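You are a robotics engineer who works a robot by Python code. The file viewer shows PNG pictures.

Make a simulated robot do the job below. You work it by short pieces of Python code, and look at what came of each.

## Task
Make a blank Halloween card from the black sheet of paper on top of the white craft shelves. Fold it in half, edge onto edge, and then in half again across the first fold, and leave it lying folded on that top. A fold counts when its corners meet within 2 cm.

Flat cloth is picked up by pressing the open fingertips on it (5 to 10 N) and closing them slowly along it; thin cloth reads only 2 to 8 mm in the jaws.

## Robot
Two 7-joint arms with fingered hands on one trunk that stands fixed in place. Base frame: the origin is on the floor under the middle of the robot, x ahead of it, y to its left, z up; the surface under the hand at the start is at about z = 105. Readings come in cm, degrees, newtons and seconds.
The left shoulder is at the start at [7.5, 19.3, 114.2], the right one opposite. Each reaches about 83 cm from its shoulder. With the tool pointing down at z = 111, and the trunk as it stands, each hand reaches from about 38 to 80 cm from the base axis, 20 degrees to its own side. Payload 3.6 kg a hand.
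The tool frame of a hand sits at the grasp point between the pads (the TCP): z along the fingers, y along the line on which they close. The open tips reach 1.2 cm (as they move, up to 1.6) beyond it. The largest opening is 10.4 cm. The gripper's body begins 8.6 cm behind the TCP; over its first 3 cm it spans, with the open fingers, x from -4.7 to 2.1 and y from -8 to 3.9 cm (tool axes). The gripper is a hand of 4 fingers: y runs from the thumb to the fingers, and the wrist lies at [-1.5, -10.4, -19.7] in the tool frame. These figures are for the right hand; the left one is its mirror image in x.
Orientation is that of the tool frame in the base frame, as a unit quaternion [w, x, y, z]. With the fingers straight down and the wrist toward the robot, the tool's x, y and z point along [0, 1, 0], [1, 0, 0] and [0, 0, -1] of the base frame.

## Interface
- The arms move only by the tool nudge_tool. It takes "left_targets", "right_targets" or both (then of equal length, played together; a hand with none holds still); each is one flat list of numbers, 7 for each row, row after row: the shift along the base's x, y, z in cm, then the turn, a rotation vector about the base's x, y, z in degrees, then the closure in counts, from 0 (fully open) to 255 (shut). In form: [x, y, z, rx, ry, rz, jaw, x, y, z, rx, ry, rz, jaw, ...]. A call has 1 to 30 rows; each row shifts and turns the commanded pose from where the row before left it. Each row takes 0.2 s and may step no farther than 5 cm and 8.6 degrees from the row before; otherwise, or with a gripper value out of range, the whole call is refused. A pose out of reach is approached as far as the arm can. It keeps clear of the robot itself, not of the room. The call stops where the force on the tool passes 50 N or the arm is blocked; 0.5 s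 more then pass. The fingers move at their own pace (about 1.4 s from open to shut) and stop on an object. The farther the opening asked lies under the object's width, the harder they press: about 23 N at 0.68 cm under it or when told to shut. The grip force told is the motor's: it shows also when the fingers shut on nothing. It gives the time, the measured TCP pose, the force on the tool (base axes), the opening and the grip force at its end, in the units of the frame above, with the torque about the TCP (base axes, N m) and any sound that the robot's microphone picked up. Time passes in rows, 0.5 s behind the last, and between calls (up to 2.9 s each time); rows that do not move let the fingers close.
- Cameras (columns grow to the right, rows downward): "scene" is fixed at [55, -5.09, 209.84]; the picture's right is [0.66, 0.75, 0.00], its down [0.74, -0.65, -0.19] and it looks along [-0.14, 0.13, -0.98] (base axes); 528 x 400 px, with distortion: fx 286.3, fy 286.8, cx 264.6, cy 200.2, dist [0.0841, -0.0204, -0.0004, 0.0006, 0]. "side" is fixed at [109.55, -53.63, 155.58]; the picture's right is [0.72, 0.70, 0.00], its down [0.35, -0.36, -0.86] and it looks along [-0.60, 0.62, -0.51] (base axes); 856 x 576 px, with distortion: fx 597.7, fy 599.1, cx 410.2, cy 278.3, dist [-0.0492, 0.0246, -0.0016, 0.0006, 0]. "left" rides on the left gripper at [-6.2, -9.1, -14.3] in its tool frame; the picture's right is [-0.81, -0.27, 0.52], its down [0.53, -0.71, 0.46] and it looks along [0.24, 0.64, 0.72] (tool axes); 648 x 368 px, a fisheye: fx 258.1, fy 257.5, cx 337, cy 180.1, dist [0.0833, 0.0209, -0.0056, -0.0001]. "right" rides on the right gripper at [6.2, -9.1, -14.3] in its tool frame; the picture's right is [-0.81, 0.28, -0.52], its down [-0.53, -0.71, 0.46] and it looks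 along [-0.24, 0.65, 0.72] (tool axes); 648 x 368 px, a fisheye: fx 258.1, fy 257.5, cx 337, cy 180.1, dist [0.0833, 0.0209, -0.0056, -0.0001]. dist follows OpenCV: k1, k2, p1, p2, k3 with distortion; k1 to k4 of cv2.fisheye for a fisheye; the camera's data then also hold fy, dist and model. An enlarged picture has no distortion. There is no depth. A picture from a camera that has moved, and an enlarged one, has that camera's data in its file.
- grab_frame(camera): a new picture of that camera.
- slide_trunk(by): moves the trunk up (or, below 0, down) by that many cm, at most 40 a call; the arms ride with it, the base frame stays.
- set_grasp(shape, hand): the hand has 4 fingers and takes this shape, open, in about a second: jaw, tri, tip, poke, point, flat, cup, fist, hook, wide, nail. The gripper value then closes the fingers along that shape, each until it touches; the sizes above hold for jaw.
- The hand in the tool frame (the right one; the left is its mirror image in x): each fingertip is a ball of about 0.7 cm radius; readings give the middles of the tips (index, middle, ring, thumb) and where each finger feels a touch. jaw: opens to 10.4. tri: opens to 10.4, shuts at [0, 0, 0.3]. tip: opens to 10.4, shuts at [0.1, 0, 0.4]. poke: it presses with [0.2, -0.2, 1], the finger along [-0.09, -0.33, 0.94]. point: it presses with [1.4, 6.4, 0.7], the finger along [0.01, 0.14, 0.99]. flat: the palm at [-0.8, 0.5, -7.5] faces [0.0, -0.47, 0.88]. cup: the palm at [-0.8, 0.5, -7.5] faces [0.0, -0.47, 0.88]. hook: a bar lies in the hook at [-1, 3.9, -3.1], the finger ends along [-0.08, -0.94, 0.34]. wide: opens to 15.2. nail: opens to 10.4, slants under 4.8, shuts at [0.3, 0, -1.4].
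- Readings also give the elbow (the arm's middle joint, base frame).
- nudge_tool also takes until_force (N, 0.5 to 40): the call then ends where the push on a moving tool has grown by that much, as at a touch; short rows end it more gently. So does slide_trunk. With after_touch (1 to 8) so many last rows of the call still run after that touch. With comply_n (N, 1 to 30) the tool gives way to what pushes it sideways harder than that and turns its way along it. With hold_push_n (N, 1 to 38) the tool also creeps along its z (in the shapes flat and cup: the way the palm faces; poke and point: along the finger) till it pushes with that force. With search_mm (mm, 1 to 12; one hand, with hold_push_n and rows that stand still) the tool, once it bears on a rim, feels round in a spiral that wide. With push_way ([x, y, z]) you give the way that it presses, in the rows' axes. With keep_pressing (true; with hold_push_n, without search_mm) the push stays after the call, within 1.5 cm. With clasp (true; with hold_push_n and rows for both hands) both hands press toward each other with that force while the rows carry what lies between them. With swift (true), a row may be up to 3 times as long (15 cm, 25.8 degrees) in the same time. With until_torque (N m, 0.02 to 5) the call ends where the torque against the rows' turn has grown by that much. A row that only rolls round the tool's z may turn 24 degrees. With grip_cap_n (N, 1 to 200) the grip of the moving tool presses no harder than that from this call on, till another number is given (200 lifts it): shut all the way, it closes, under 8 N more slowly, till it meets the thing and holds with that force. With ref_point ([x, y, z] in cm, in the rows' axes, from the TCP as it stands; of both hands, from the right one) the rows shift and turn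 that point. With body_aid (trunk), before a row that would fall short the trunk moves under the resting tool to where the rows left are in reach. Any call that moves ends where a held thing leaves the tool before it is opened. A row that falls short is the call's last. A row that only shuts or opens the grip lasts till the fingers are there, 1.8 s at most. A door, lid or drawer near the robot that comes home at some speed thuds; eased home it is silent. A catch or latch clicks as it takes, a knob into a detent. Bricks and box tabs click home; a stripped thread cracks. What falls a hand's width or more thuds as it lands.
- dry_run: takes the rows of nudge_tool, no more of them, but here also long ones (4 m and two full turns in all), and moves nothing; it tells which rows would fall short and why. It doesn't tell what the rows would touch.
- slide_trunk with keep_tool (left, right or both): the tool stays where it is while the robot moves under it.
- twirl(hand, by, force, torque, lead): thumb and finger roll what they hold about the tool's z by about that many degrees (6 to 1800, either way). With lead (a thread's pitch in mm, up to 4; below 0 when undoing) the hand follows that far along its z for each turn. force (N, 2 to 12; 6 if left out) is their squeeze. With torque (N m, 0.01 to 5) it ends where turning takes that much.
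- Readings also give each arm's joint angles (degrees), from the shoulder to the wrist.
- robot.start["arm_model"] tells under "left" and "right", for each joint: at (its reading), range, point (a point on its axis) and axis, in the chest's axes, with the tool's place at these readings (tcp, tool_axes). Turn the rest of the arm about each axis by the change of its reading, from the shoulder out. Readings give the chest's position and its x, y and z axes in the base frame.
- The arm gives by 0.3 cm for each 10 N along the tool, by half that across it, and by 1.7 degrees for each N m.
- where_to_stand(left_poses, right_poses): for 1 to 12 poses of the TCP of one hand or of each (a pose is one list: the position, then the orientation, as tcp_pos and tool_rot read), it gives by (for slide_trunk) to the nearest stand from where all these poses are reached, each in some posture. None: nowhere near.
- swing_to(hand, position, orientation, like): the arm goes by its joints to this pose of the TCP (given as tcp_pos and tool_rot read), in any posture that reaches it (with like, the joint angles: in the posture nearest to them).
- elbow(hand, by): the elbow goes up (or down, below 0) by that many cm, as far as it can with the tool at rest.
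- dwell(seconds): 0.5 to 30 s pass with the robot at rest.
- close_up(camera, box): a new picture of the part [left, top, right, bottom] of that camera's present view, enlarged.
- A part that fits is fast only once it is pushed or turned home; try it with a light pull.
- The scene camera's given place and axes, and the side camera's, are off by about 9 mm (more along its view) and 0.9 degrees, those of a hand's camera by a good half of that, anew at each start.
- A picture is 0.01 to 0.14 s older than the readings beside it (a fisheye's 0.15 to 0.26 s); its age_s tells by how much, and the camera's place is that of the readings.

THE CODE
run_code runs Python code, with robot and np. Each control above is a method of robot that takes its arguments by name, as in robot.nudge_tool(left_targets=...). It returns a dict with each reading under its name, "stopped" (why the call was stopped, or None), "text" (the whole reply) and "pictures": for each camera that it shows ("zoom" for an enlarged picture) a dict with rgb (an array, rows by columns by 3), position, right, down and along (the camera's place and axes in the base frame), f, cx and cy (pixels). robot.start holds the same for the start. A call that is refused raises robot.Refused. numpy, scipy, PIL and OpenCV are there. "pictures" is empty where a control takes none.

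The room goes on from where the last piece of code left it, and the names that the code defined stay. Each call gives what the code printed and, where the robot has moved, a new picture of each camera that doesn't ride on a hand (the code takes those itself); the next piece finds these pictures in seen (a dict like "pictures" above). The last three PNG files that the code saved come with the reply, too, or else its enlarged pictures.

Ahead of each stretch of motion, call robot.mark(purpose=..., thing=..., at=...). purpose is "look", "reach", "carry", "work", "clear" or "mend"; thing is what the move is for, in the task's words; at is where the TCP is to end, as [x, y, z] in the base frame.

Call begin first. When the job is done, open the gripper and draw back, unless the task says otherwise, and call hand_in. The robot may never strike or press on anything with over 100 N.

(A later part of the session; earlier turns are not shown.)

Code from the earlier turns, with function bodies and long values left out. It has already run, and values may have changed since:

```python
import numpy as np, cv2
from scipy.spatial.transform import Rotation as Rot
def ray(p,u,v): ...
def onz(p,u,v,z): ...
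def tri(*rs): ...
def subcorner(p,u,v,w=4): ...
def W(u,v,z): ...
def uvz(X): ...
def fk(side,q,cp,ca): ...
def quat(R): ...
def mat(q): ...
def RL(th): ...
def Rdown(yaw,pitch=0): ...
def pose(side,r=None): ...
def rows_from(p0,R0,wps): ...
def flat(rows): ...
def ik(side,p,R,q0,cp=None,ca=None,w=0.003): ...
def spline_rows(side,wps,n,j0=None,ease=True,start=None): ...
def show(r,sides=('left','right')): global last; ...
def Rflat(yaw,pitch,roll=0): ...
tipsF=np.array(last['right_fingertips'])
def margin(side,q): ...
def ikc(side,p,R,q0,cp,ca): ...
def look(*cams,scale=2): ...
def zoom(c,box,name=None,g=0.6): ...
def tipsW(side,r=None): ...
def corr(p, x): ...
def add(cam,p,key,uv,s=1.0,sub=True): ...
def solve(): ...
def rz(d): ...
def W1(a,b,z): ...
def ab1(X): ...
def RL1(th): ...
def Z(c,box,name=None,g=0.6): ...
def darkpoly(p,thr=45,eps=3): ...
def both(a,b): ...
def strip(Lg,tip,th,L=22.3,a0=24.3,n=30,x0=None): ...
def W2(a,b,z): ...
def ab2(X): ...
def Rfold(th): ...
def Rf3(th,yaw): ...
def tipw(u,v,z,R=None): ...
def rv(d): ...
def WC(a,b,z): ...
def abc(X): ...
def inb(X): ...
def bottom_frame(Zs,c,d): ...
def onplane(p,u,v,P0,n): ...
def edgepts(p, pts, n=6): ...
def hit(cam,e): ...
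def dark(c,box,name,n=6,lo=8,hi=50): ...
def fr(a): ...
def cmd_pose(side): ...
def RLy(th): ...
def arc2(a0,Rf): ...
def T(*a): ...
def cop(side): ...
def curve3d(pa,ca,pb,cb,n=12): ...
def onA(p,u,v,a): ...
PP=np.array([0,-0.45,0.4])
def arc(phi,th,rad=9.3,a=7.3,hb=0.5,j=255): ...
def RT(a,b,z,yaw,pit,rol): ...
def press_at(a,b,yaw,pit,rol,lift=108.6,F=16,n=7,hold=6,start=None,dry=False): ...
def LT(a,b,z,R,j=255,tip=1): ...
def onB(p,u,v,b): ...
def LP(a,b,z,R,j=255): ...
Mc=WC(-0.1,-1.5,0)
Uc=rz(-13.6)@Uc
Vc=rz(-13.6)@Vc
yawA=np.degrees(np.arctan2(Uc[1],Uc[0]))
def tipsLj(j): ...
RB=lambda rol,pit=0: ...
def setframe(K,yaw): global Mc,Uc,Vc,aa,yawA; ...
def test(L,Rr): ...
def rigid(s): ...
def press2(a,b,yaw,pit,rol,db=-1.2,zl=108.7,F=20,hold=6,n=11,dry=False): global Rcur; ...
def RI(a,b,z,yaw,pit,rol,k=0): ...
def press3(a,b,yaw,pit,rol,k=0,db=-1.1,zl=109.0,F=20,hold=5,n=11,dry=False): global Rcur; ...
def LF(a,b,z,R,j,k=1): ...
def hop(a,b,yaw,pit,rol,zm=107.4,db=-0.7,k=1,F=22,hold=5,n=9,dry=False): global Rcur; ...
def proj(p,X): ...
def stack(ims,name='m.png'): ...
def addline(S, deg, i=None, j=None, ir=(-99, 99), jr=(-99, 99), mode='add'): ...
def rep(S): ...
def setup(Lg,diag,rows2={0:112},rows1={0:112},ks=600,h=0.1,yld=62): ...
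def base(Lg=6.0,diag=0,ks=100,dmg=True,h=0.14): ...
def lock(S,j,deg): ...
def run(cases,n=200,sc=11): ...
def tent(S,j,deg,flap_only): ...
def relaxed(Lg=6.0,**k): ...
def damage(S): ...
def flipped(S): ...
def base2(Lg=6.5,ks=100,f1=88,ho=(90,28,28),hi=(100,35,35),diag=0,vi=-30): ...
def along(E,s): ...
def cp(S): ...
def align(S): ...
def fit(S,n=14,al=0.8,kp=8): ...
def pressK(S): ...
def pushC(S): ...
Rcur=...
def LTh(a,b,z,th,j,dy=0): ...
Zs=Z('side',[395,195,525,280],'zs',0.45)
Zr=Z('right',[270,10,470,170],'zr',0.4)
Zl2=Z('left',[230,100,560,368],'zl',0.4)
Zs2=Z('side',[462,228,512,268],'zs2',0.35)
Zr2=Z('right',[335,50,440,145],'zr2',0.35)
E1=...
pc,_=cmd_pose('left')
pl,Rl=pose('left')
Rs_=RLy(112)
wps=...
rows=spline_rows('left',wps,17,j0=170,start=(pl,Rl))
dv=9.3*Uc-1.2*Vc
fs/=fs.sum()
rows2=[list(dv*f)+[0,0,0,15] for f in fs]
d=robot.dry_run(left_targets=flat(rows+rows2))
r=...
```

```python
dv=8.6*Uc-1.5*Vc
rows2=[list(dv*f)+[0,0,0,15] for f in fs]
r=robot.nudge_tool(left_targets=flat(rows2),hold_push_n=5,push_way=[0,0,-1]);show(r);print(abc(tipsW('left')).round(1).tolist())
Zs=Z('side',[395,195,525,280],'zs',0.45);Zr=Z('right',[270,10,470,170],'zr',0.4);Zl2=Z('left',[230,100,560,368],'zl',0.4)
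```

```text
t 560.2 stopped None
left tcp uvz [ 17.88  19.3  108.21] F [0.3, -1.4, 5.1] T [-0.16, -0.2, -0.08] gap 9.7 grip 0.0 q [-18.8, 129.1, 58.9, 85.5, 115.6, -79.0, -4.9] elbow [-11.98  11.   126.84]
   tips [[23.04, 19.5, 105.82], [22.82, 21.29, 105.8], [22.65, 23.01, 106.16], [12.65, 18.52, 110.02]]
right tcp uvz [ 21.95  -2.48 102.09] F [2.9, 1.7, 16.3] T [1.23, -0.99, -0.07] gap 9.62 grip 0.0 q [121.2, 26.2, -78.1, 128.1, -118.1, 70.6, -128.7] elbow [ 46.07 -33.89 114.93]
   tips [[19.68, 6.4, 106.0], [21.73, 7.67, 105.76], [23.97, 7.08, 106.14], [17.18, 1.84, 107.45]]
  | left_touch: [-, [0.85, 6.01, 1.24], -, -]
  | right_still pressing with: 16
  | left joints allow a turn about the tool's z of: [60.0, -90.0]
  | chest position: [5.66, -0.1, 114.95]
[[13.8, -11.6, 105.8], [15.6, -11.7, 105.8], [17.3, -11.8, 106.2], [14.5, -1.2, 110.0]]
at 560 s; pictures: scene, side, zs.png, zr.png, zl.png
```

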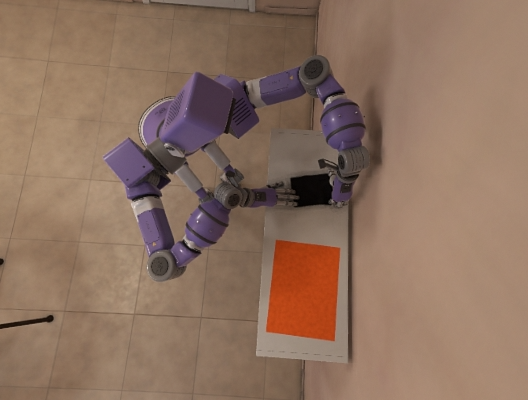

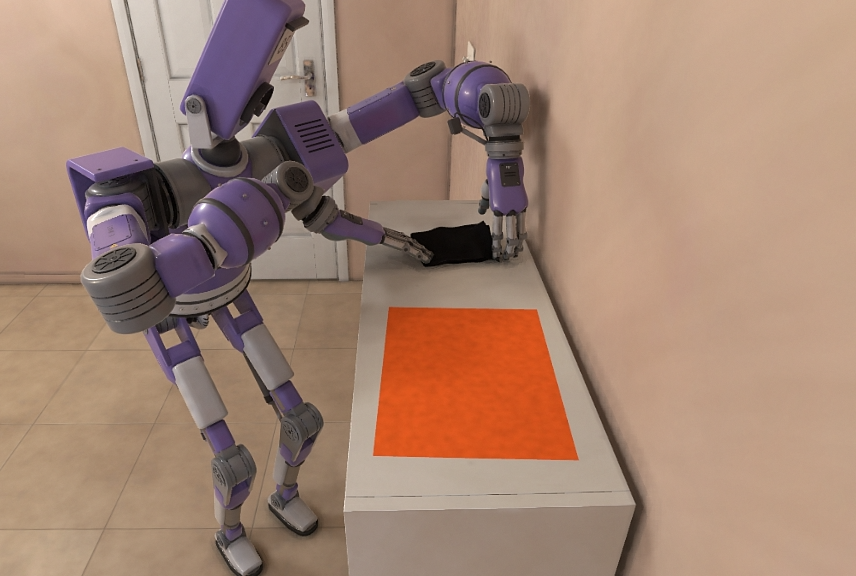

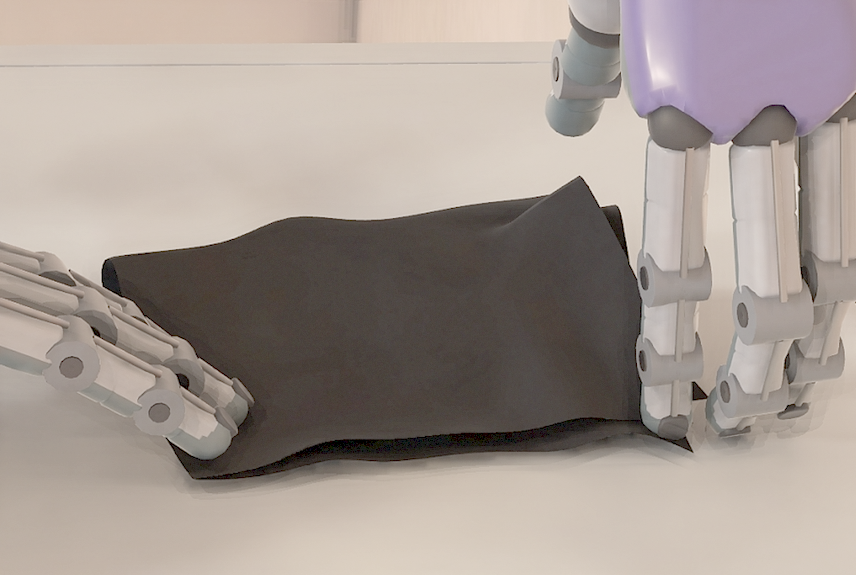

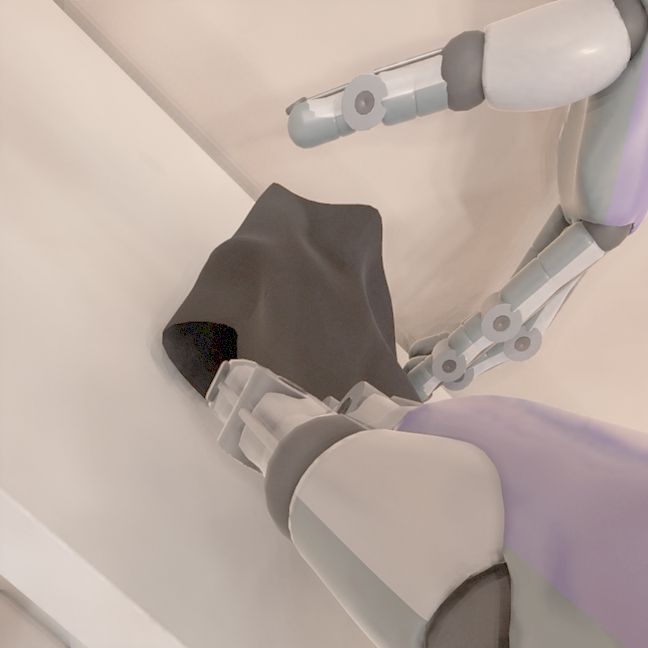

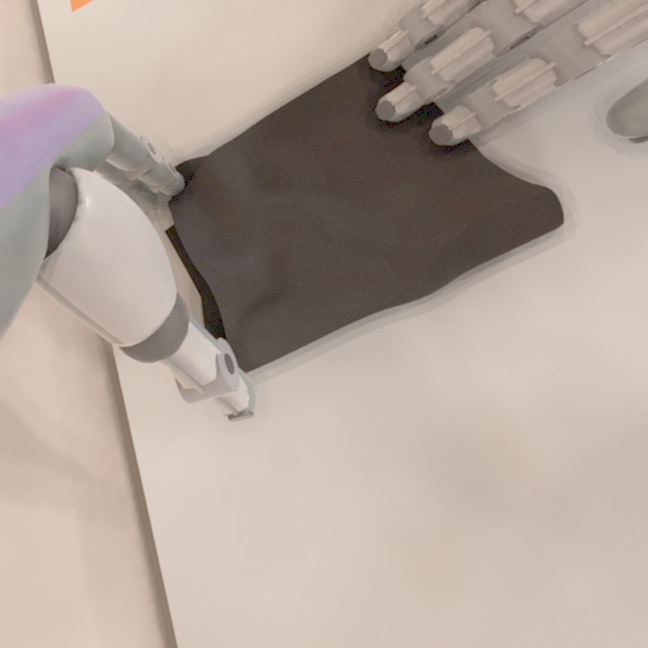

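```python
Zs2=Z('side',[472,232,517,272],'zs2',0.3);Zl3=Z('left',[295,165,385,265],'zl3',0.3);Zr2=Z('right',[335,50,440,145],'zr2',0.35)
```

```text
at 560 s; pictures: zs2.png, zl3.png, zr2.png
```

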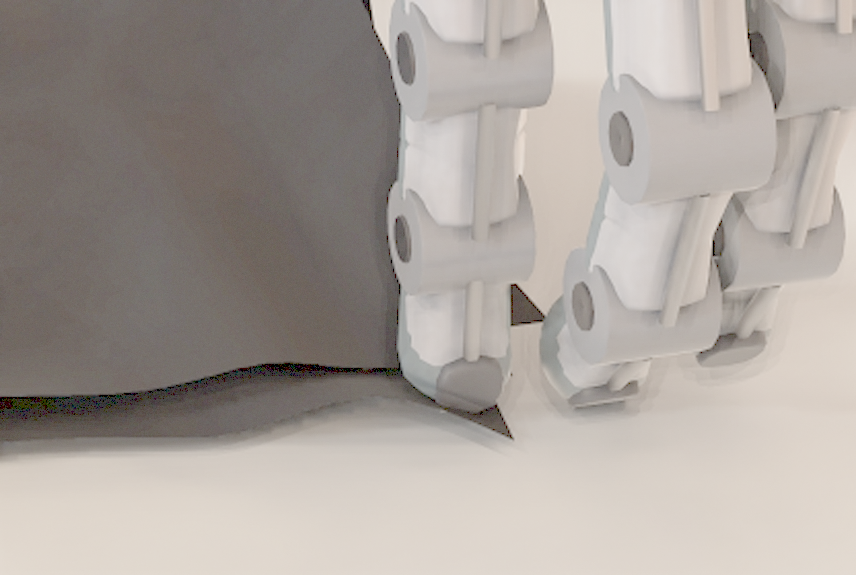

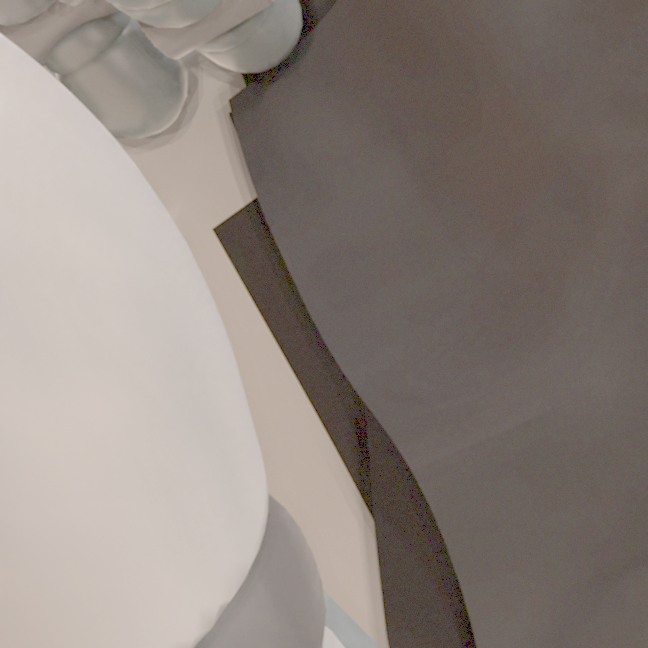

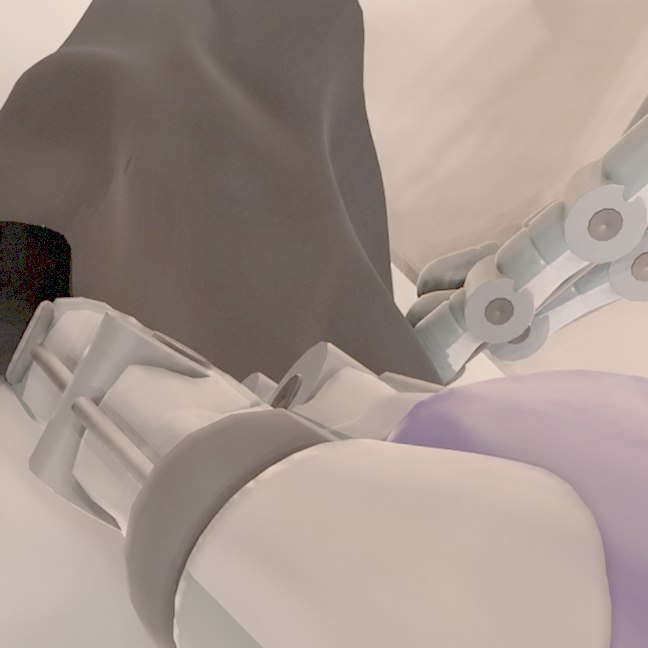

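```python
for n,(u,v,z) in dict(C=(230,100,105.5),A=(230,114,105.25),D=(213,230,105.1)).items(): print(n,abc(onz(Zl3,u,v,z)).round(1))
print('B',abc(onz(Zs2,513,438,105.2)).round(1),'D',abc(onz(Zs2,545,320,105.1)).round(1))
E1=curve3d(Zr,[(275,183),(305,201),(345,205),(372,206),(383,225),(383,265),(392,305),(396,345),(405,372)],Zl2,[(168,204),(177,230),(190,258),(205,280),(217,305),(226,340),(238,372)],14);print(E1.round(1).tolist())
print('ridge',T((Zs,581,176),(Zr,377,210)),'Ho',T((Zs,560,195),(Zr,275,183)))
print('M2',abc(onz(Zs,195,479,105.2)).round(1))
Zt=Z('scene',[280,160,345,215],'zt',0.4)
```

```text
C [ 14.5 -10.6 105.5]
A [ 14.6 -10.5 105.2]
D [ 15.6  -9.3 105.1]
B [ 14.1 -12.8 105.2] D [ 15.6  -9.9 105.1]
[[14.4, -1.6, 108.0, 0.0], [14.2, -2.4, 108.2, 0.0], [13.9, -3.1, 108.5, 0.0], [13.6, -3.8, 109.0, 0.0], [13.4, -4.4, 109.5, 0.0], [13.2, -5.1, 109.9, 0.0], [13.4, -5.9, 109.7, 0.0], [13.6, -6.4, 109.1, 0.0], [13.8, -7.1, 108.5, 0.0], [13.9, -7.8, 108.1, 0.0], [14.0, -8.6, 107.6, 0.0], [14.1, -9.3, 107.0, 0.0], [14.2, -10.1, 106.4, 0.0], [14.3, -10.7, 105.9, 0.4]]
ridge ([13.2, -5.2, 110.0], [0.02, 0.02]) Ho ([14.0, -1.6, 107.9], [0.22, 0.22])
M2 [  0.7 -11.3 105.2]
at 560 s; pictures: zt.png
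```

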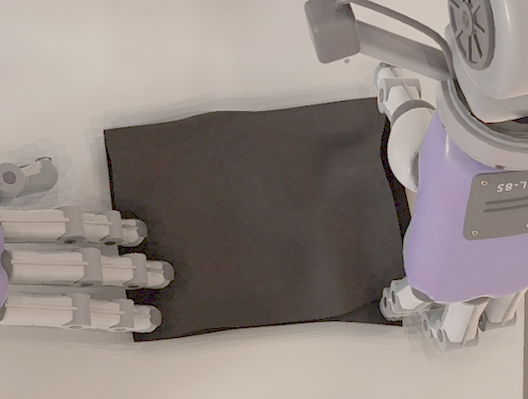

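```python
pL,RLc=pose('left');tip=tipsW('left')[0]
ax=-Vc*3.0   # lifts the middle and ring fingers a little
print((Rot.from_rotvec(np.radians(ax)).as_matrix()@(tipsW('left')[1]-tip)+tip)[2]-tipsW('left')[1][2])
dv=0.3*Uc+2.2*Vc
rows=[[0,0,0]+list(ax/2)+[15]]*2+[list(dv*f)+[0,0,0,15] for f in (0.12,0.2,0.24,0.24,0.2)]
robot.mark(purpose='mend',thing='black sheet: bring the flap corner back onto the lower corners',at=(pL+dv).round(1).tolist())
r=robot.nudge_tool(left_targets=flat(rows),ref_point=[float(x) for x in tip-pL],hold_push_n=3.5,push_way=[0,0,-1]);show(r,('left',));print(abc(tipsW('left')).round(1).tolist())
Zs=Z('side',[395,195,525,280],'zs',0.45);Zr=Z('right',[270,10,470,170],'zr',0.4);Zl3=Z('left',[285,160,395,290],'zl3',0.3)
```

```text
0.09422854795309377
t 562.1 stopped None
left tcp uvz [ 15.66  19.21 108.12] F [1.4, -0.7, 4.8] T [-0.09, -0.24, 0.08] gap 9.49 grip 0.1 q [-15.2, 125.5, 57.1, 91.7, 111.7, -79.1, -2.5] elbow [-14.34  10.81 127.05]
   tips [[20.92, 19.68, 105.78], [20.34, 21.26, 105.71], [20.36, 23.07, 106.2], [10.47, 18.28, 109.96]]
  | left_touch: [-, [0.7, 5.67, 1.18], -, -]
  | right_still pressing with: 16
  | left joints allow a turn about the tool's z of: [70.0, -100.0]
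  | chest position: [5.68, -0.11, 114.96]
[[14.3, -9.5, 105.8], [15.9, -9.2, 105.7], [17.7, -9.5, 106.2], [14.6, 1.0, 110.0]]
at 562 s; pictures: scene, side, zs.png, zr.png, zl3.png
```

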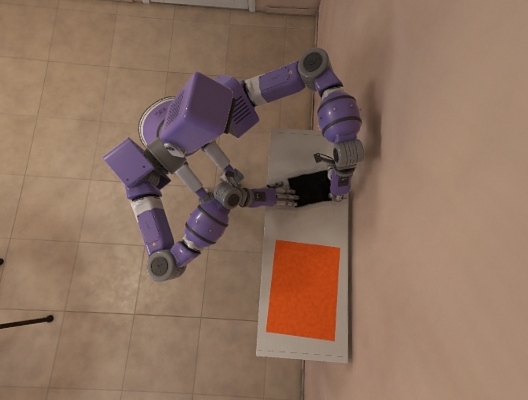

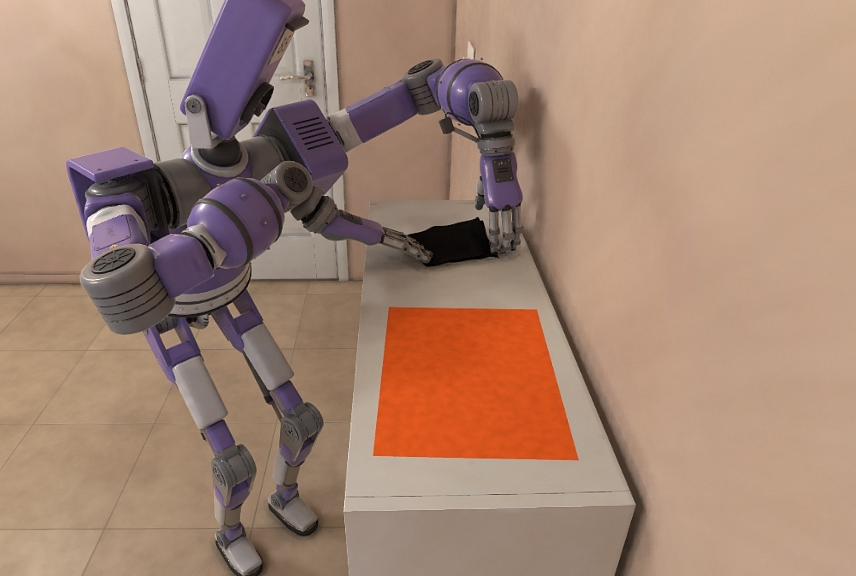

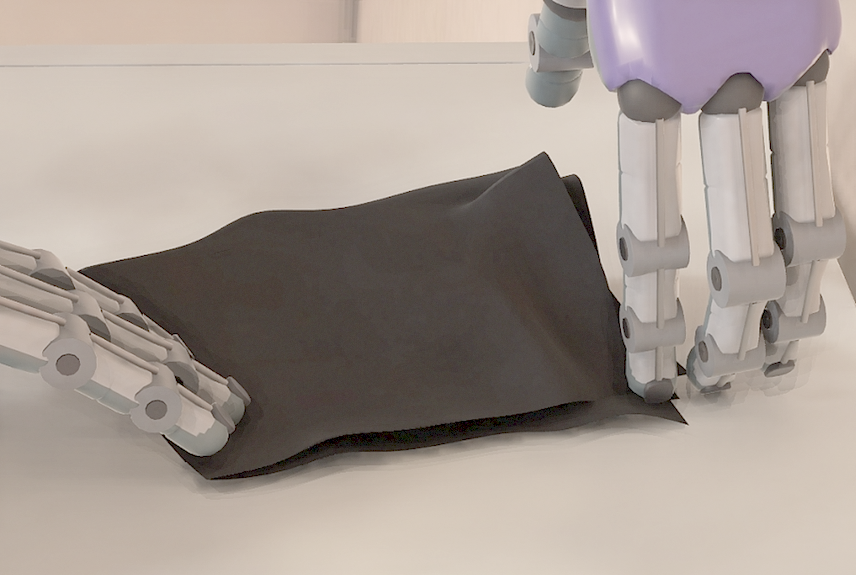

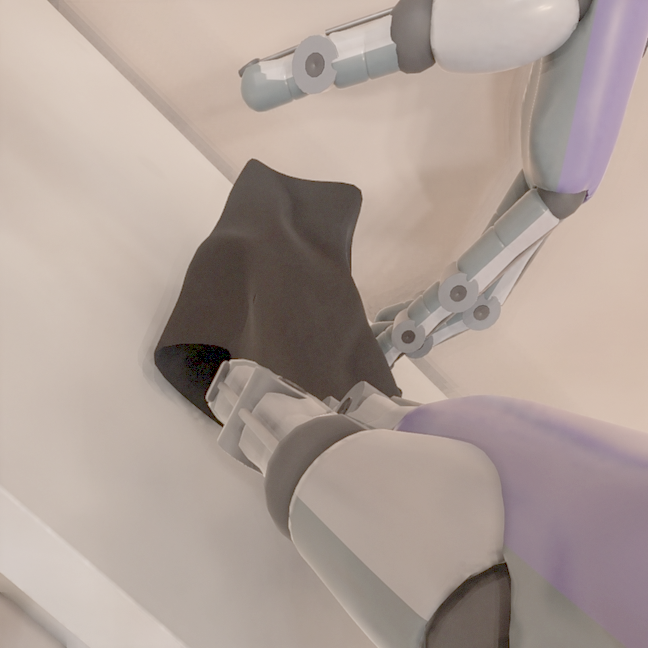

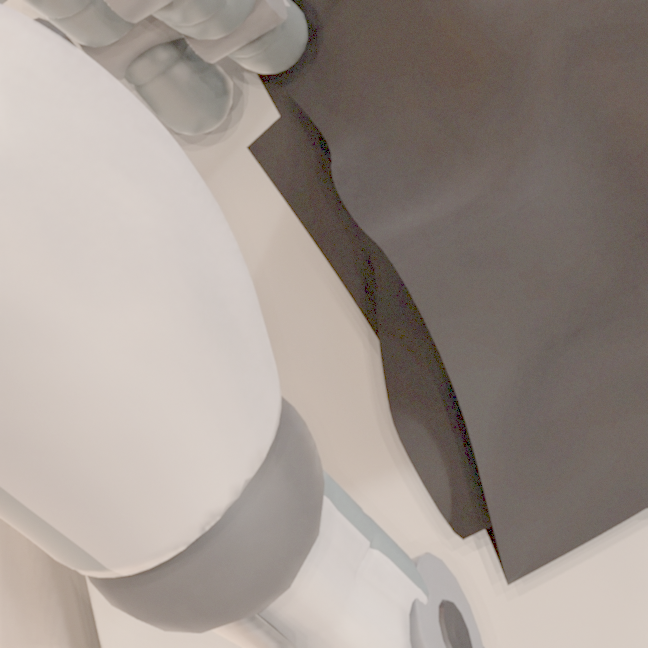

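```python
Zs2=Z('side',[470,225,515,268],'zs2',0.3)
print('D',abc(onz(Zl3,248,147,105.1)).round(1),'B',abc(onz(Zs,689,424,105.2)).round(1),'M2',abc(onz(Zs,210,479,105.2)).round(1),'K',T((Zs,80,271),(Zr,155,358)))
print('ridge',T((Zs,545,152),(Zr,360,187)),'Ho',T((Zl3,508,584),(Zr,252,159)),'Hi',T((Zs,578,176),(Zl3,464,539)))
print(abc(cop('right')).round(1),abc(tipsW('right')).round(1))
```

```text
D [ 15.5  -8.  105.1] B [ 14.5 -11.3 105.2] M2 [  1.1 -11.4 105.2] K ([-0.2, -0.9, 106.1], [0.32, 0.32])
ridge ([12.5, -4.2, 110.3], [0.07, 0.07]) Ho ([13.7, -0.1, 108.4], [0.26, 0.26]) Hi ([14.6, -0.6, 107.6], [0.28, 0.28])
[  2.   -8.3 105. ] [[  1.3  -6.2 106. ]
 [  2.4  -8.4 105.7]
 [  1.3 -10.5 106.2]
 [ -2.8  -3.  107.5]]
at 562 s; pictures: zs2.png
```

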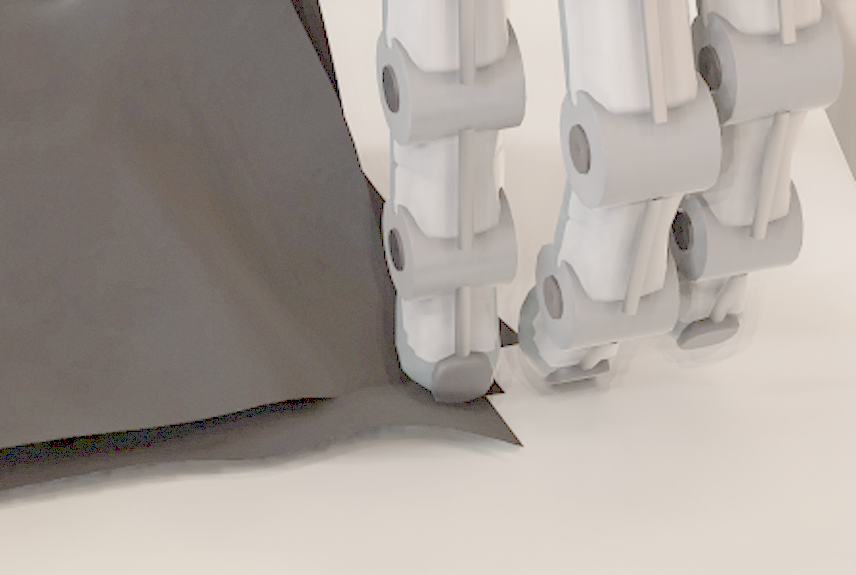

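```python
pc,_=cmd_pose('right');pc=pc+[0,0,0.5];pr,_=pose('right')
R2=Rflat(54,-1,-3)
wps=[(pr+[0,0,2.0],Rcur,0),(pr+[0,0,4.5],Rflat(54,-3,-2.5),0),(pr+[0,0,7.0]-1.5*Uc,R2,0)]
rows=spline_rows('right',wps,10,start=(pc,Rcur))
d=robot.dry_run(right_targets=flat(rows));print(d['text'].split('\n')[0][:300])
if d['text'].startswith('every row'):
    robot.mark(purpose='clear',thing='black sheet: folded card',at=wps[-1][0].round(1).tolist())
    r=robot.nudge_tool(right_targets=flat(rows));Rcur=R2;show(r)
    Zs=Z('side',[395,195,525,280],'zs',0.45);Zr=Z('right',[240,20,440,190],'zr',0.4);Zl3=Z('left',[285,160,395,290],'zl3',0.3)
    print(abc(tipsW('right')).round(1))
```

```text
every row is in reach
t 564.9 stopped None
left tcp uvz [ 15.62  19.22 108.11] F [-1.0, -0.4, 5.0] T [-0.12, -0.13, -0.06] gap 9.6 grip 0.1 q [-15.2, 125.4, 57.1, 91.7, 111.8, -79.3, -2.6] elbow [-14.34  10.81 127.05]
   tips [[20.64, 19.59, 105.68], [20.3, 21.25, 105.69], [20.33, 23.06, 106.18], [10.43, 18.3, 109.96]]
right tcp uvz [ 22.08  -4.47 109.18] F [0.2, -0.6, -0.2] T [0.0, 0.03, 0.01] gap 9.62 grip 0.0 q [131.3, 23.6, -70.8, 120.7, -98.2, 79.5, -134.7] elbow [ 44.78 -33.06 120.21]
   tips [[19.73, 4.84, 111.87], [21.74, 6.13, 111.4], [24.01, 5.54, 112.03], [17.19, 0.49, 113.83]]
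  | left_touch: [-, [0.7, 5.7, 1.22], -, -]
  | right joints allow a turn about the tool's z of: [330.0, -20.0]
  | chest position: [5.84, -0.14, 114.82]
[[ -0.2  -6.  111.9]
 [  0.8  -8.2 111.4]
 [ -0.2 -10.3 112. ]
 [ -4.1  -2.8 113.8]]
at 565 s; pictures: scene, side, zs.png, zr.png, zl3.png
```

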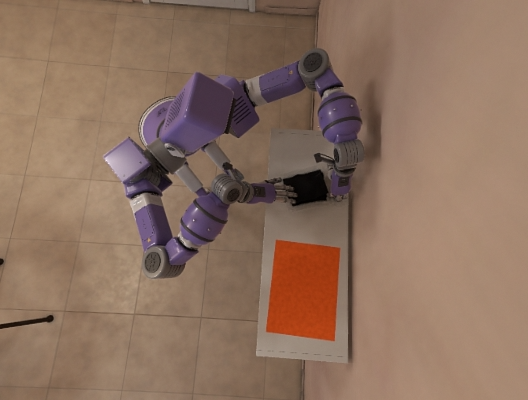

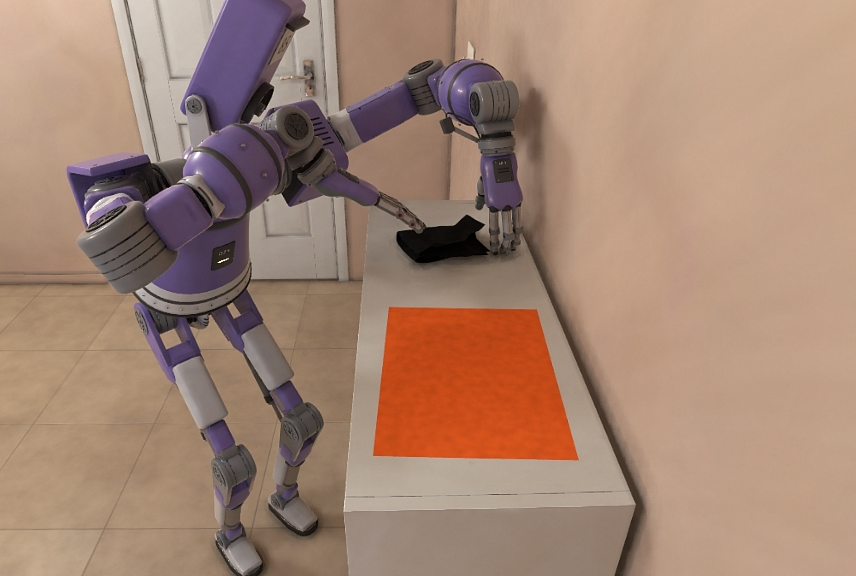

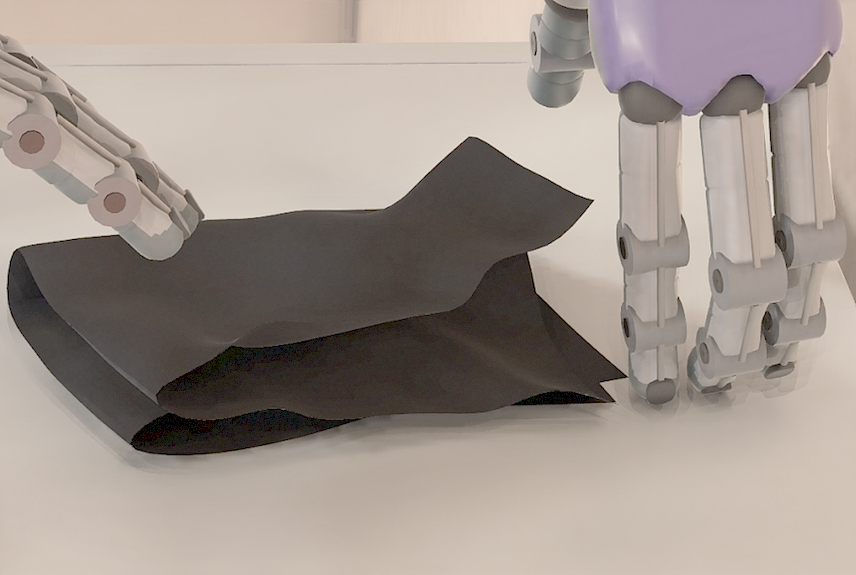

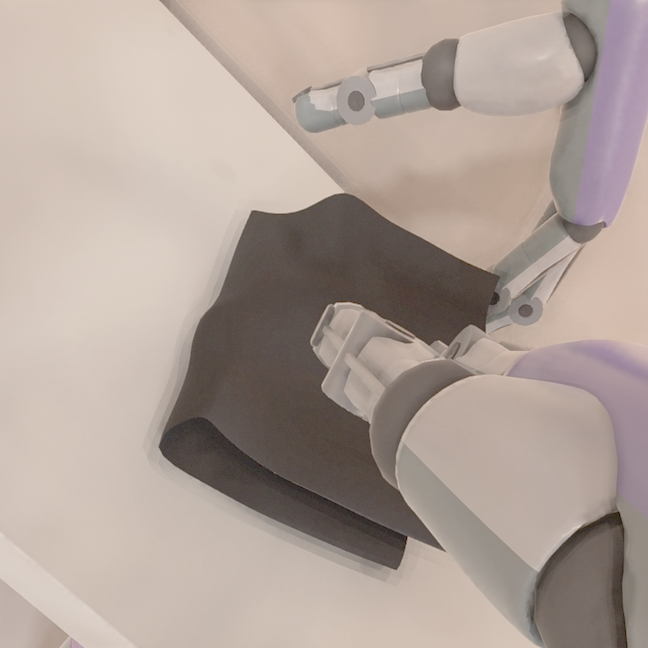

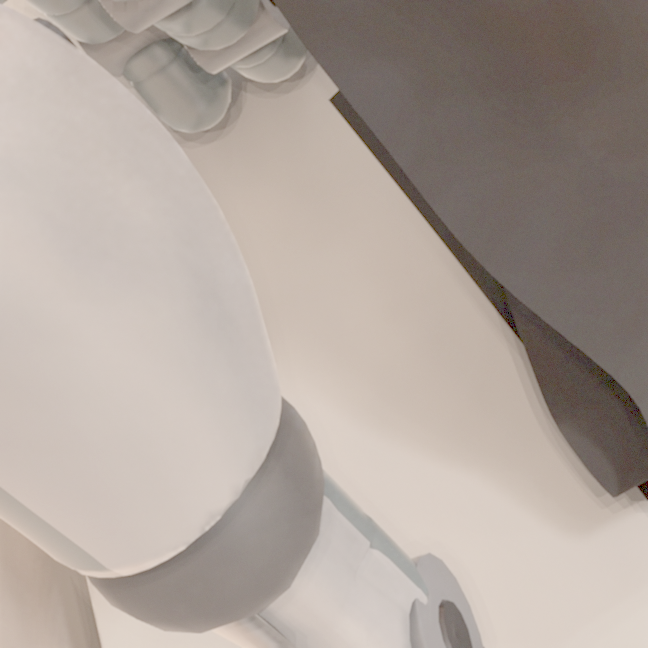

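```python
Zl2=Z('left',[320,150,520,340],'zl',0.4);Zs2=Z('side',[452,210,497,262],'zs2',0.3);Zt=Z('scene',[275,160,345,215],'zt',0.4)
```

```text
at 565 s; pictures: zl.png, zs2.png, zt.png
```

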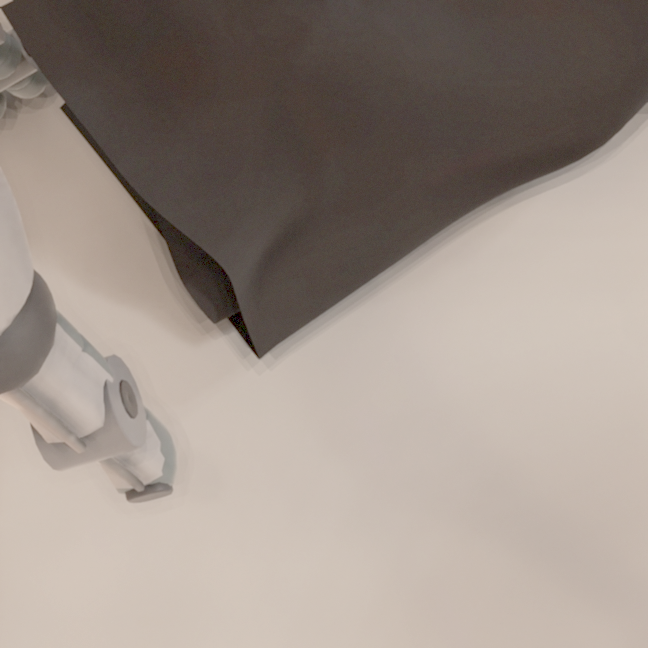

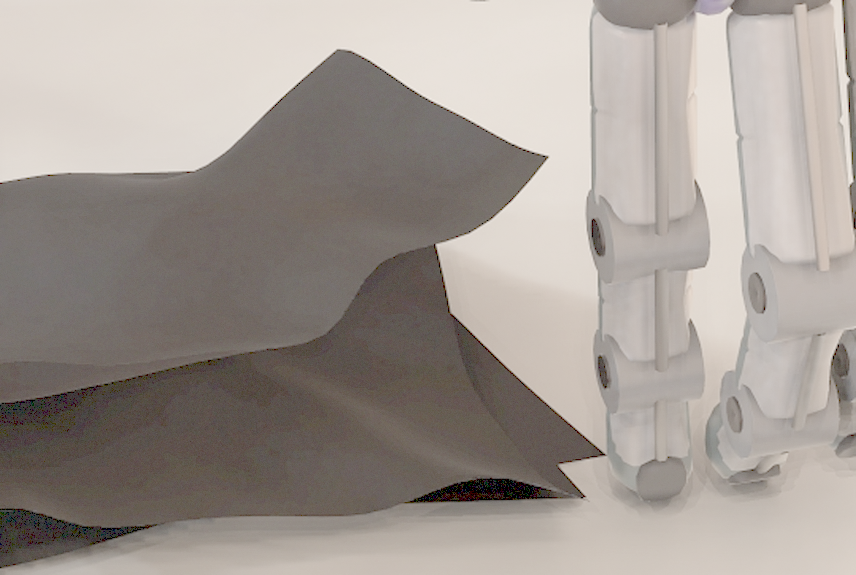

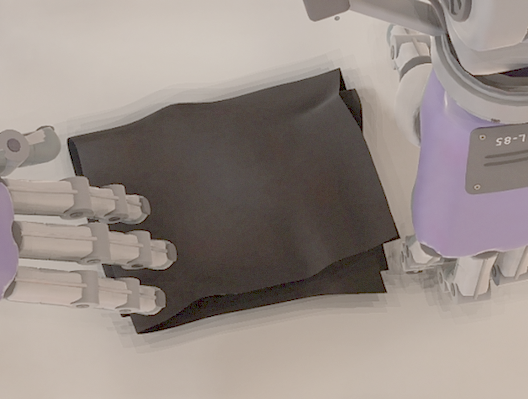

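```python
P_=dict(C=T((Zs2,548,156),(Zr,499,276),(Zt,399,237)),B=T((Zs2,575,496),(Zt,387,293)),D=T((Zs2,605,455),(Zl2,60,108)),M2=T((Zs,156,398),(Zt,137,334)),M1=T((Zs,131,443),(Zr,398,570)),K=T((Zs,8,300),(Zr,159,448)),ridge=T((Zs2,343,49),(Zr,345,194)),Ho=T((Zr,251,211),(Zl2,259,359),(Zt,340,69)))
print(P_);print('A',abc(onz(Zs2,585,498,105.25)).round(1))
D_=np.array(P_['D'][0]);M_=np.array(P_['M1'][0]);an=np.degrees(np.arctan2(*(D_-M_)[[1,0]]));print(an)
setframe(WC(*(M_[:2]+10.0*np.array([-np.sin(np.radians(an)),np.cos(np.radians(an))])-0.2*np.array([np.cos(np.radians(an)),np.sin(np.radians(an))])),0),yawA+an)
print('frame',uvz(Mc),yawA)
P_=dict(C=T((Zs2,548,156),(Zr,499,276),(Zt,399,237)),B=T((Zs2,575,496),(Zt,387,293)),D=T((Zs2,605,455),(Zl2,60,108)),M2=T((Zs,156,398),(Zt,137,334)),M1=T((Zs,131,443),(Zr,398,570)),K=T((Zs,8,300),(Zr,159,448)),ridge=T((Zs2,343,49),(Zr,345,194)),Ho=T((Zr,251,211),(Zl2,259,359),(Zt,340,69)))
print({k:v[0] for k,v in P_.items()});print('A',abc(onz(Zs2,585,498,105.25)).round(1))
E1=curve3d(Zr,[(251,211),(280,213),(305,208),(330,197),(345,194),(375,210),(420,237),(460,258),(499,276)],Zl2,[(2,8),(35,62),(80,120),(130,185),(175,228),(215,258),(230,280),(243,315),(259,359)],14);print(E1.round(1).tolist())
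E2=curve3d(Zs,[(156,398),(190,372),(232,346),(270,346),(340,333),(410,316),(462,305),(490,267),(520,252),(550,243),(593,200)],Zt,[(137,334),(165,320),(195,298),(240,293),(290,280),(312,274),(335,258),(370,248),(399,237)],14);print(E2.round(1).tolist())
```

```text
{'C': ([12.3, -9.1, 111.2], [0.13, 0.07, 0.14]), 'B': ([12.5, -10.8, 105.9], [0.12, 0.12]), 'D': ([13.9, -7.9, 104.9], [0.09, 0.09]), 'M2': ([-0.4, -11.5, 107.9], [0.04, 0.04]), 'M1': ([-0.9, -10.6, 106.1], [0.0, 0.0]), 'K': ([-2.2, -1.2, 105.8], [0.03, 0.03]), 'ridge': ([11.1, -2.0, 109.9], [0.01, 0.01]), 'Ho': ([12.0, 0.9, 106.4], [0.25, 0.33, 0.13])}
A [ 12.9  -9.8 105.2]
10.338910542941044
frame [15.03  1.33  0.  ] 66.83891054294105
{'C': [13.4, -10.9, 111.2], 'B': [13.3, -12.6, 105.9], 'D': [15.2, -10.0, 104.9], 'M2': [0.5, -11.0, 107.9], 'M1': [0.2, -10.0, 106.1], 'K': [0.6, -0.5, 105.8], 'ridge': [13.5, -3.7, 109.9], 'Ho': [15.0, -1.0, 106.4]}
A [ 13.9 -11.7 105.2]
[[14.7, -1.2, 106.5, 0.0], [14.3, -1.9, 107.2, 0.0], [13.9, -2.5, 108.0, 0.0], [13.6, -2.9, 108.8, 0.0], [13.5, -3.3, 109.5, 0.0], [13.6, -4.0, 110.0, 0.0], [13.7, -4.9, 110.0, 0.0], [13.7, -5.7, 110.1, 0.0], [13.7, -6.6, 110.3, 0.0], [13.6, -7.5, 110.4, 0.0], [13.6, -8.3, 110.6, 0.0], [13.5, -9.2, 110.8, 0.0], [13.3, -10.0, 111.0, 0.0], [13.2, -10.6, 111.2, 0.2]]
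[[0.5, -11.0, 107.9, 0.0], [1.4, -11.0, 108.3, 0.0], [2.4, -10.8, 108.6, 0.0], [3.6, -10.3, 108.4, 0.0], [4.7, -10.5, 108.4, 0.0], [5.7, -10.7, 108.5, 0.0], [6.7, -10.8, 108.6, 0.0], [7.8, -10.9, 108.7, 0.0], [8.9, -10.9, 108.8, 0.0], [9.7, -11.0, 109.2, 0.0], [10.6, -10.7, 109.7, 0.0], [11.7, -10.8, 110.0, 0.0], [12.5, -10.8, 110.4, 0.0], [13.3, -10.9, 111.1, 0.0]]
at 565 s; pictures: none, as the robot has not moved
```

```python
pr0,Rr0=pose('right');pl0,Rl0=pose('left')
for yw,pit,rol in ((112,-3,3),(122,-3,3),(132,-3,2),(142,-3,2),(152,-3,0)):
    wr=[RI(3.5,-11,112.5,(54+yw)/2,-2,0,1),RI(8.2,-10.2,111,yw,pit,rol,1),RI(8.5,-10.1,105.7,yw,pit,rol,1),RI(8.5,-5.2,105.7,yw,pit,rol,1)]
    rows=rows_from(pr0,Rr0,wr)
    d=robot.dry_run(right_targets=flat(rows));w=wr[2]
    print(yw,d['text'].split('\n')[0][:200]);print('   tips',abc(w[0]+tipsF@w[1].T).round(1).tolist(),'wrist uvz',uvz(w[0]+w[1]@np.array([-1.5,-10.4,-19.7])),'cam',abc(w[0]+w[1]@np.array([6.2,-9.1,-14.3])).round(1))
for th in (55,65,75):
    wl=[LF(14.5,-10,114,RLy(100),15,0),LTh(9.5,1.5,113,th,0,0),LTh(9.5,0.4,106.8,th,0,0),LP(11.5,-2.5,108.5,RLy(90),243)]
    d=robot.dry_run(left_targets=flat(rows_from(pl0,Rl0,wl)));w=wl[2]
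    print(th,d['text'].split('\n')[0][:200]);print('   tips',abc(w[0]+tipsLj(0)@w[1].T).round(1).tolist(),'wrist uvz',uvz(w[0]+w[1]@np.array([1.5,-10.4,-19.7])))
print(abc(tipsW('left')).round(1),abc(tipsW('right')).round(1),PP)
print('hinge',[abc(onz(Zt,u,v,106.4)).round(1).tolist() for u,v in ((68,140),(135,121),(175,103),(215,101),(280,85),(340,69))])
print('B edge',curve3d(Zs,[(160,403),(190,418),(235,416),(280,409),(320,419),(380,416),(440,412),(490,411),(540,394),(570,391),(610,402)],Zt,[(137,334),(175,326),(215,316),(265,304),(320,295),(355,293),(387,293)],9).round(1).tolist())
```

```text
112 right hand would fall short: row 1, 2, 3, 4 (row 1: joint 7 at its end (1 is at the shoulder); short by 2.6 cm and 9.0 degrees; another posture of the arm reaches the last pose; with body_aid the robo
   tips [[6.1, -9.3, 106.2], [8.5, -10.1, 105.7], [9.3, -12.3, 105.9], [0.5, -9.8, 108.3]] wrist uvz [ 41.88   4.55 122.46] cam [-10.5 -19.6 117.5]
122 right hand would fall short: row 1, 2, 3, 4 (row 1: joint 7 at its end (1 is at the shoulder); short by 3.6 cm and 13.0 degrees; another posture of the arm reaches the last pose; with body_aid the rob
   tips [[6.0, -9.7, 106.2], [8.5, -10.1, 105.7], [9.6, -12.1, 105.9], [0.6, -11.2, 108.3]] wrist uvz [ 42.99   8.18 122.46] cam [ -8.5 -22.8 117.5]
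132 right hand would fall short: row 1, 2, 3, 4 (row 1: joint 7 at its end (1 is at the shoulder); short by 4.8 cm and 19.0 degrees; no clear posture reaches the last pose from here; it does with the tool
   tips [[6.0, -10.1, 106.2], [8.5, -10.1, 105.7], [9.9, -11.9, 105.9], [0.9, -12.6, 108.2]] wrist uvz [ 43.43  11.65 122.48] cam [ -6.3 -25.5 117.4]
142 right hand would fall short: row 1, 2, 3, 4 (row 1: joint 7 at its end (1 is at the shoulder); short by 5.8 cm and 23.0 degrees; no clear posture reaches the last pose from here; it does with the tool
   tips [[6.0, -10.6, 106.2], [8.5, -10.1, 105.7], [10.2, -11.6, 105.9], [1.4, -13.9, 108.2]] wrist uvz [ 43.28  15.44 122.48] cam [ -3.4 -27.8 117.4]
152 right hand would fall short: row 1, 2, 3, 4 (row 1: joint 7 at its end (1 is at the shoulder); short by 6.7 cm and 27.0 degrees; no clear posture reaches the last pose from here; with body_aid the rob
   tips [[6.1, -11.0, 106.1], [8.5, -10.1, 105.7], [10.4, -11.3, 106.0], [2.1, -15.0, 108.0]] wrist uvz [ 42.63  18.58 122.51] cam [ -0.5 -29.6 117.2]
55 every row is in reach
   tips [[8.9, -9.4, 113.5], [10.6, -9.5, 113.5], [12.3, -9.3, 113.8], [9.5, 0.4, 106.8]] wrist uvz [ -3.18   6.54 120.58]
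65 every row is in reach
   tips [[8.9, -10.4, 111.7], [10.6, -10.5, 111.6], [12.3, -10.4, 112.1], [9.5, 0.4, 106.8]] wrist uvz [ -0.71   7.41 122.98]
75 every row is in reach
   tips [[8.9, -11.1, 109.8], [10.6, -11.1, 109.7], [12.3, -11.1, 110.1], [9.5, 0.4, 106.8]] wrist uvz [  2.12   8.41 124.88]
[[ 15.3 -11.4 105.7]
 [ 17.  -11.6 105.7]
 [ 18.7 -12.3 106.2]
 [ 17.5  -1.3 110. ]] [[  1.7  -5.6 111.9]
 [  2.3  -7.9 111.4]
 [  1.   -9.9 112. ]
 [ -1.5  -1.8 113.8]] [ 0.   -0.45  0.4 ]
hinge [[0.7, -0.3, 106.4], [4.3, -0.5, 106.4], [6.5, -0.2, 106.4], [8.5, -0.7, 106.4], [11.9, -1.0, 106.4], [15.1, -1.1, 106.4]]
B edge [[0.6, -11.0, 107.7, 0.0], [2.1, -11.1, 107.0, 0.0], [3.7, -11.2, 106.9, 0.0], [5.4, -11.2, 106.3, 0.0], [7.0, -11.3, 106.1, 0.0], [8.7, -11.5, 106.0, 0.0], [10.3, -11.8, 105.9, 0.0], [11.7, -12.2, 106.3, 0.0], [13.2, -12.6, 105.9, 0.0]]
at 565 s; pictures: scene, side
```

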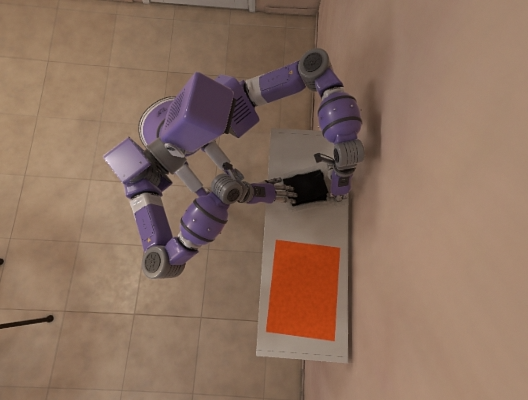

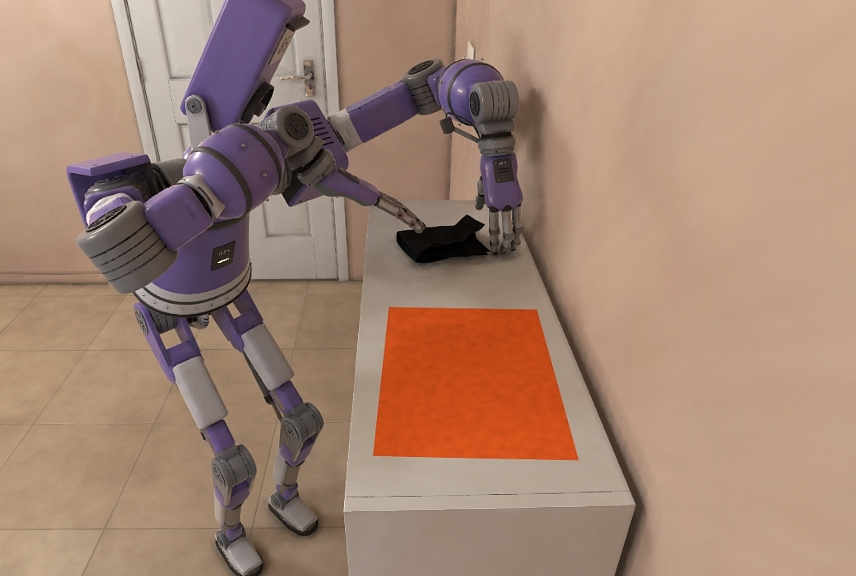

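```python
pl0,Rl0=pose('left')
R96=RLy(96)
wps=[(pl0+[0,0,3.0]+0.4*Uc,Rl0,15),LF(14.6,-10.8,113.6,rz(-6)@RLy(106),15,0),LF(9.0,-10.0,113.6,rz(-2)@RLy(99),15,0),LF(5.8,-9.8,110.8,R96,18,0),LF(5.9,-10.0,108.0,R96,20,0),LF(6.1,-10.2,106.15,R96,22,0)]
for w in wps[2:]: print(abc(w[0]+tipsLj(w[2])@w[1].T).round(1).tolist(),uvz(w[0]+w[1]@np.array([1.5,-10.4,-19.7])))
rows=spline_rows('left',wps,20,j0=15)
d=robot.dry_run(left_targets=flat(rows));print(d['text'].split('\n')[0][:300])
if d['text'].startswith('every row'):
    robot.mark(purpose='mend',thing='black sheet: take the flap by its margin to bend it shut',at=wps[-1][0].round(1).tolist())
    r=robot.nudge_tool(left_targets=flat(rows),grip_cap_n=6);show(r,('left',));print(abc(tipsW('left')).round(1).tolist())
    Zs=Z('side',[385,190,515,275],'zs',0.45);Zr=Z('right',[240,20,440,190],'zr',0.4);Zl2=Z('left',[230,100,560,368],'zl',0.4)
```

```text
[[9.0, -10.0, 113.6], [10.7, -10.0, 113.5], [12.4, -10.3, 113.9], [10.0, 1.1, 115.5]] [  8.73  11.34 135.86]
[[5.8, -9.8, 110.8], [7.5, -9.8, 110.7], [9.2, -9.9, 111.1], [6.4, 1.3, 112.1]] [  8.66   7.45 132.36]
[[5.9, -10.0, 108.0], [7.6, -10.0, 107.9], [9.3, -10.1, 108.3], [6.5, 1.0, 109.3]] [  8.85   7.62 129.55]
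[[6.1, -10.2, 106.2], [7.8, -10.2, 106.1], [9.5, -10.3, 106.4], [6.7, 0.7, 107.4]] [  9.01   7.89 127.7 ]
every row is in reach
t 569.7 stopped None
left tcp uvz [ 17.07   9.25 107.06] F [-0.4, 0.2, 0.2] T [-0.03, -0.02, 0.01] gap 9.4 grip 0.1 q [-6.4, 115.7, 55.9, 122.1, 100.4, -65.5, 31.5] elbow [-19.79   9.81 125.35]
   tips [[21.83, 10.42, 106.05], [21.67, 12.0, 106.08], [21.28, 13.68, 106.4], [11.81, 7.35, 107.35]]
  | left joints allow a turn about the tool's z of: [140.0, -100.0]
  | chest position: [5.81, -0.03, 114.76]
[[6.3, -9.5, 106.1], [7.8, -9.8, 106.1], [9.6, -10.0, 106.4], [6.8, 1.0, 107.3]]
at 570 s; pictures: scene, side, zs.png, zr.png, zl.png
```

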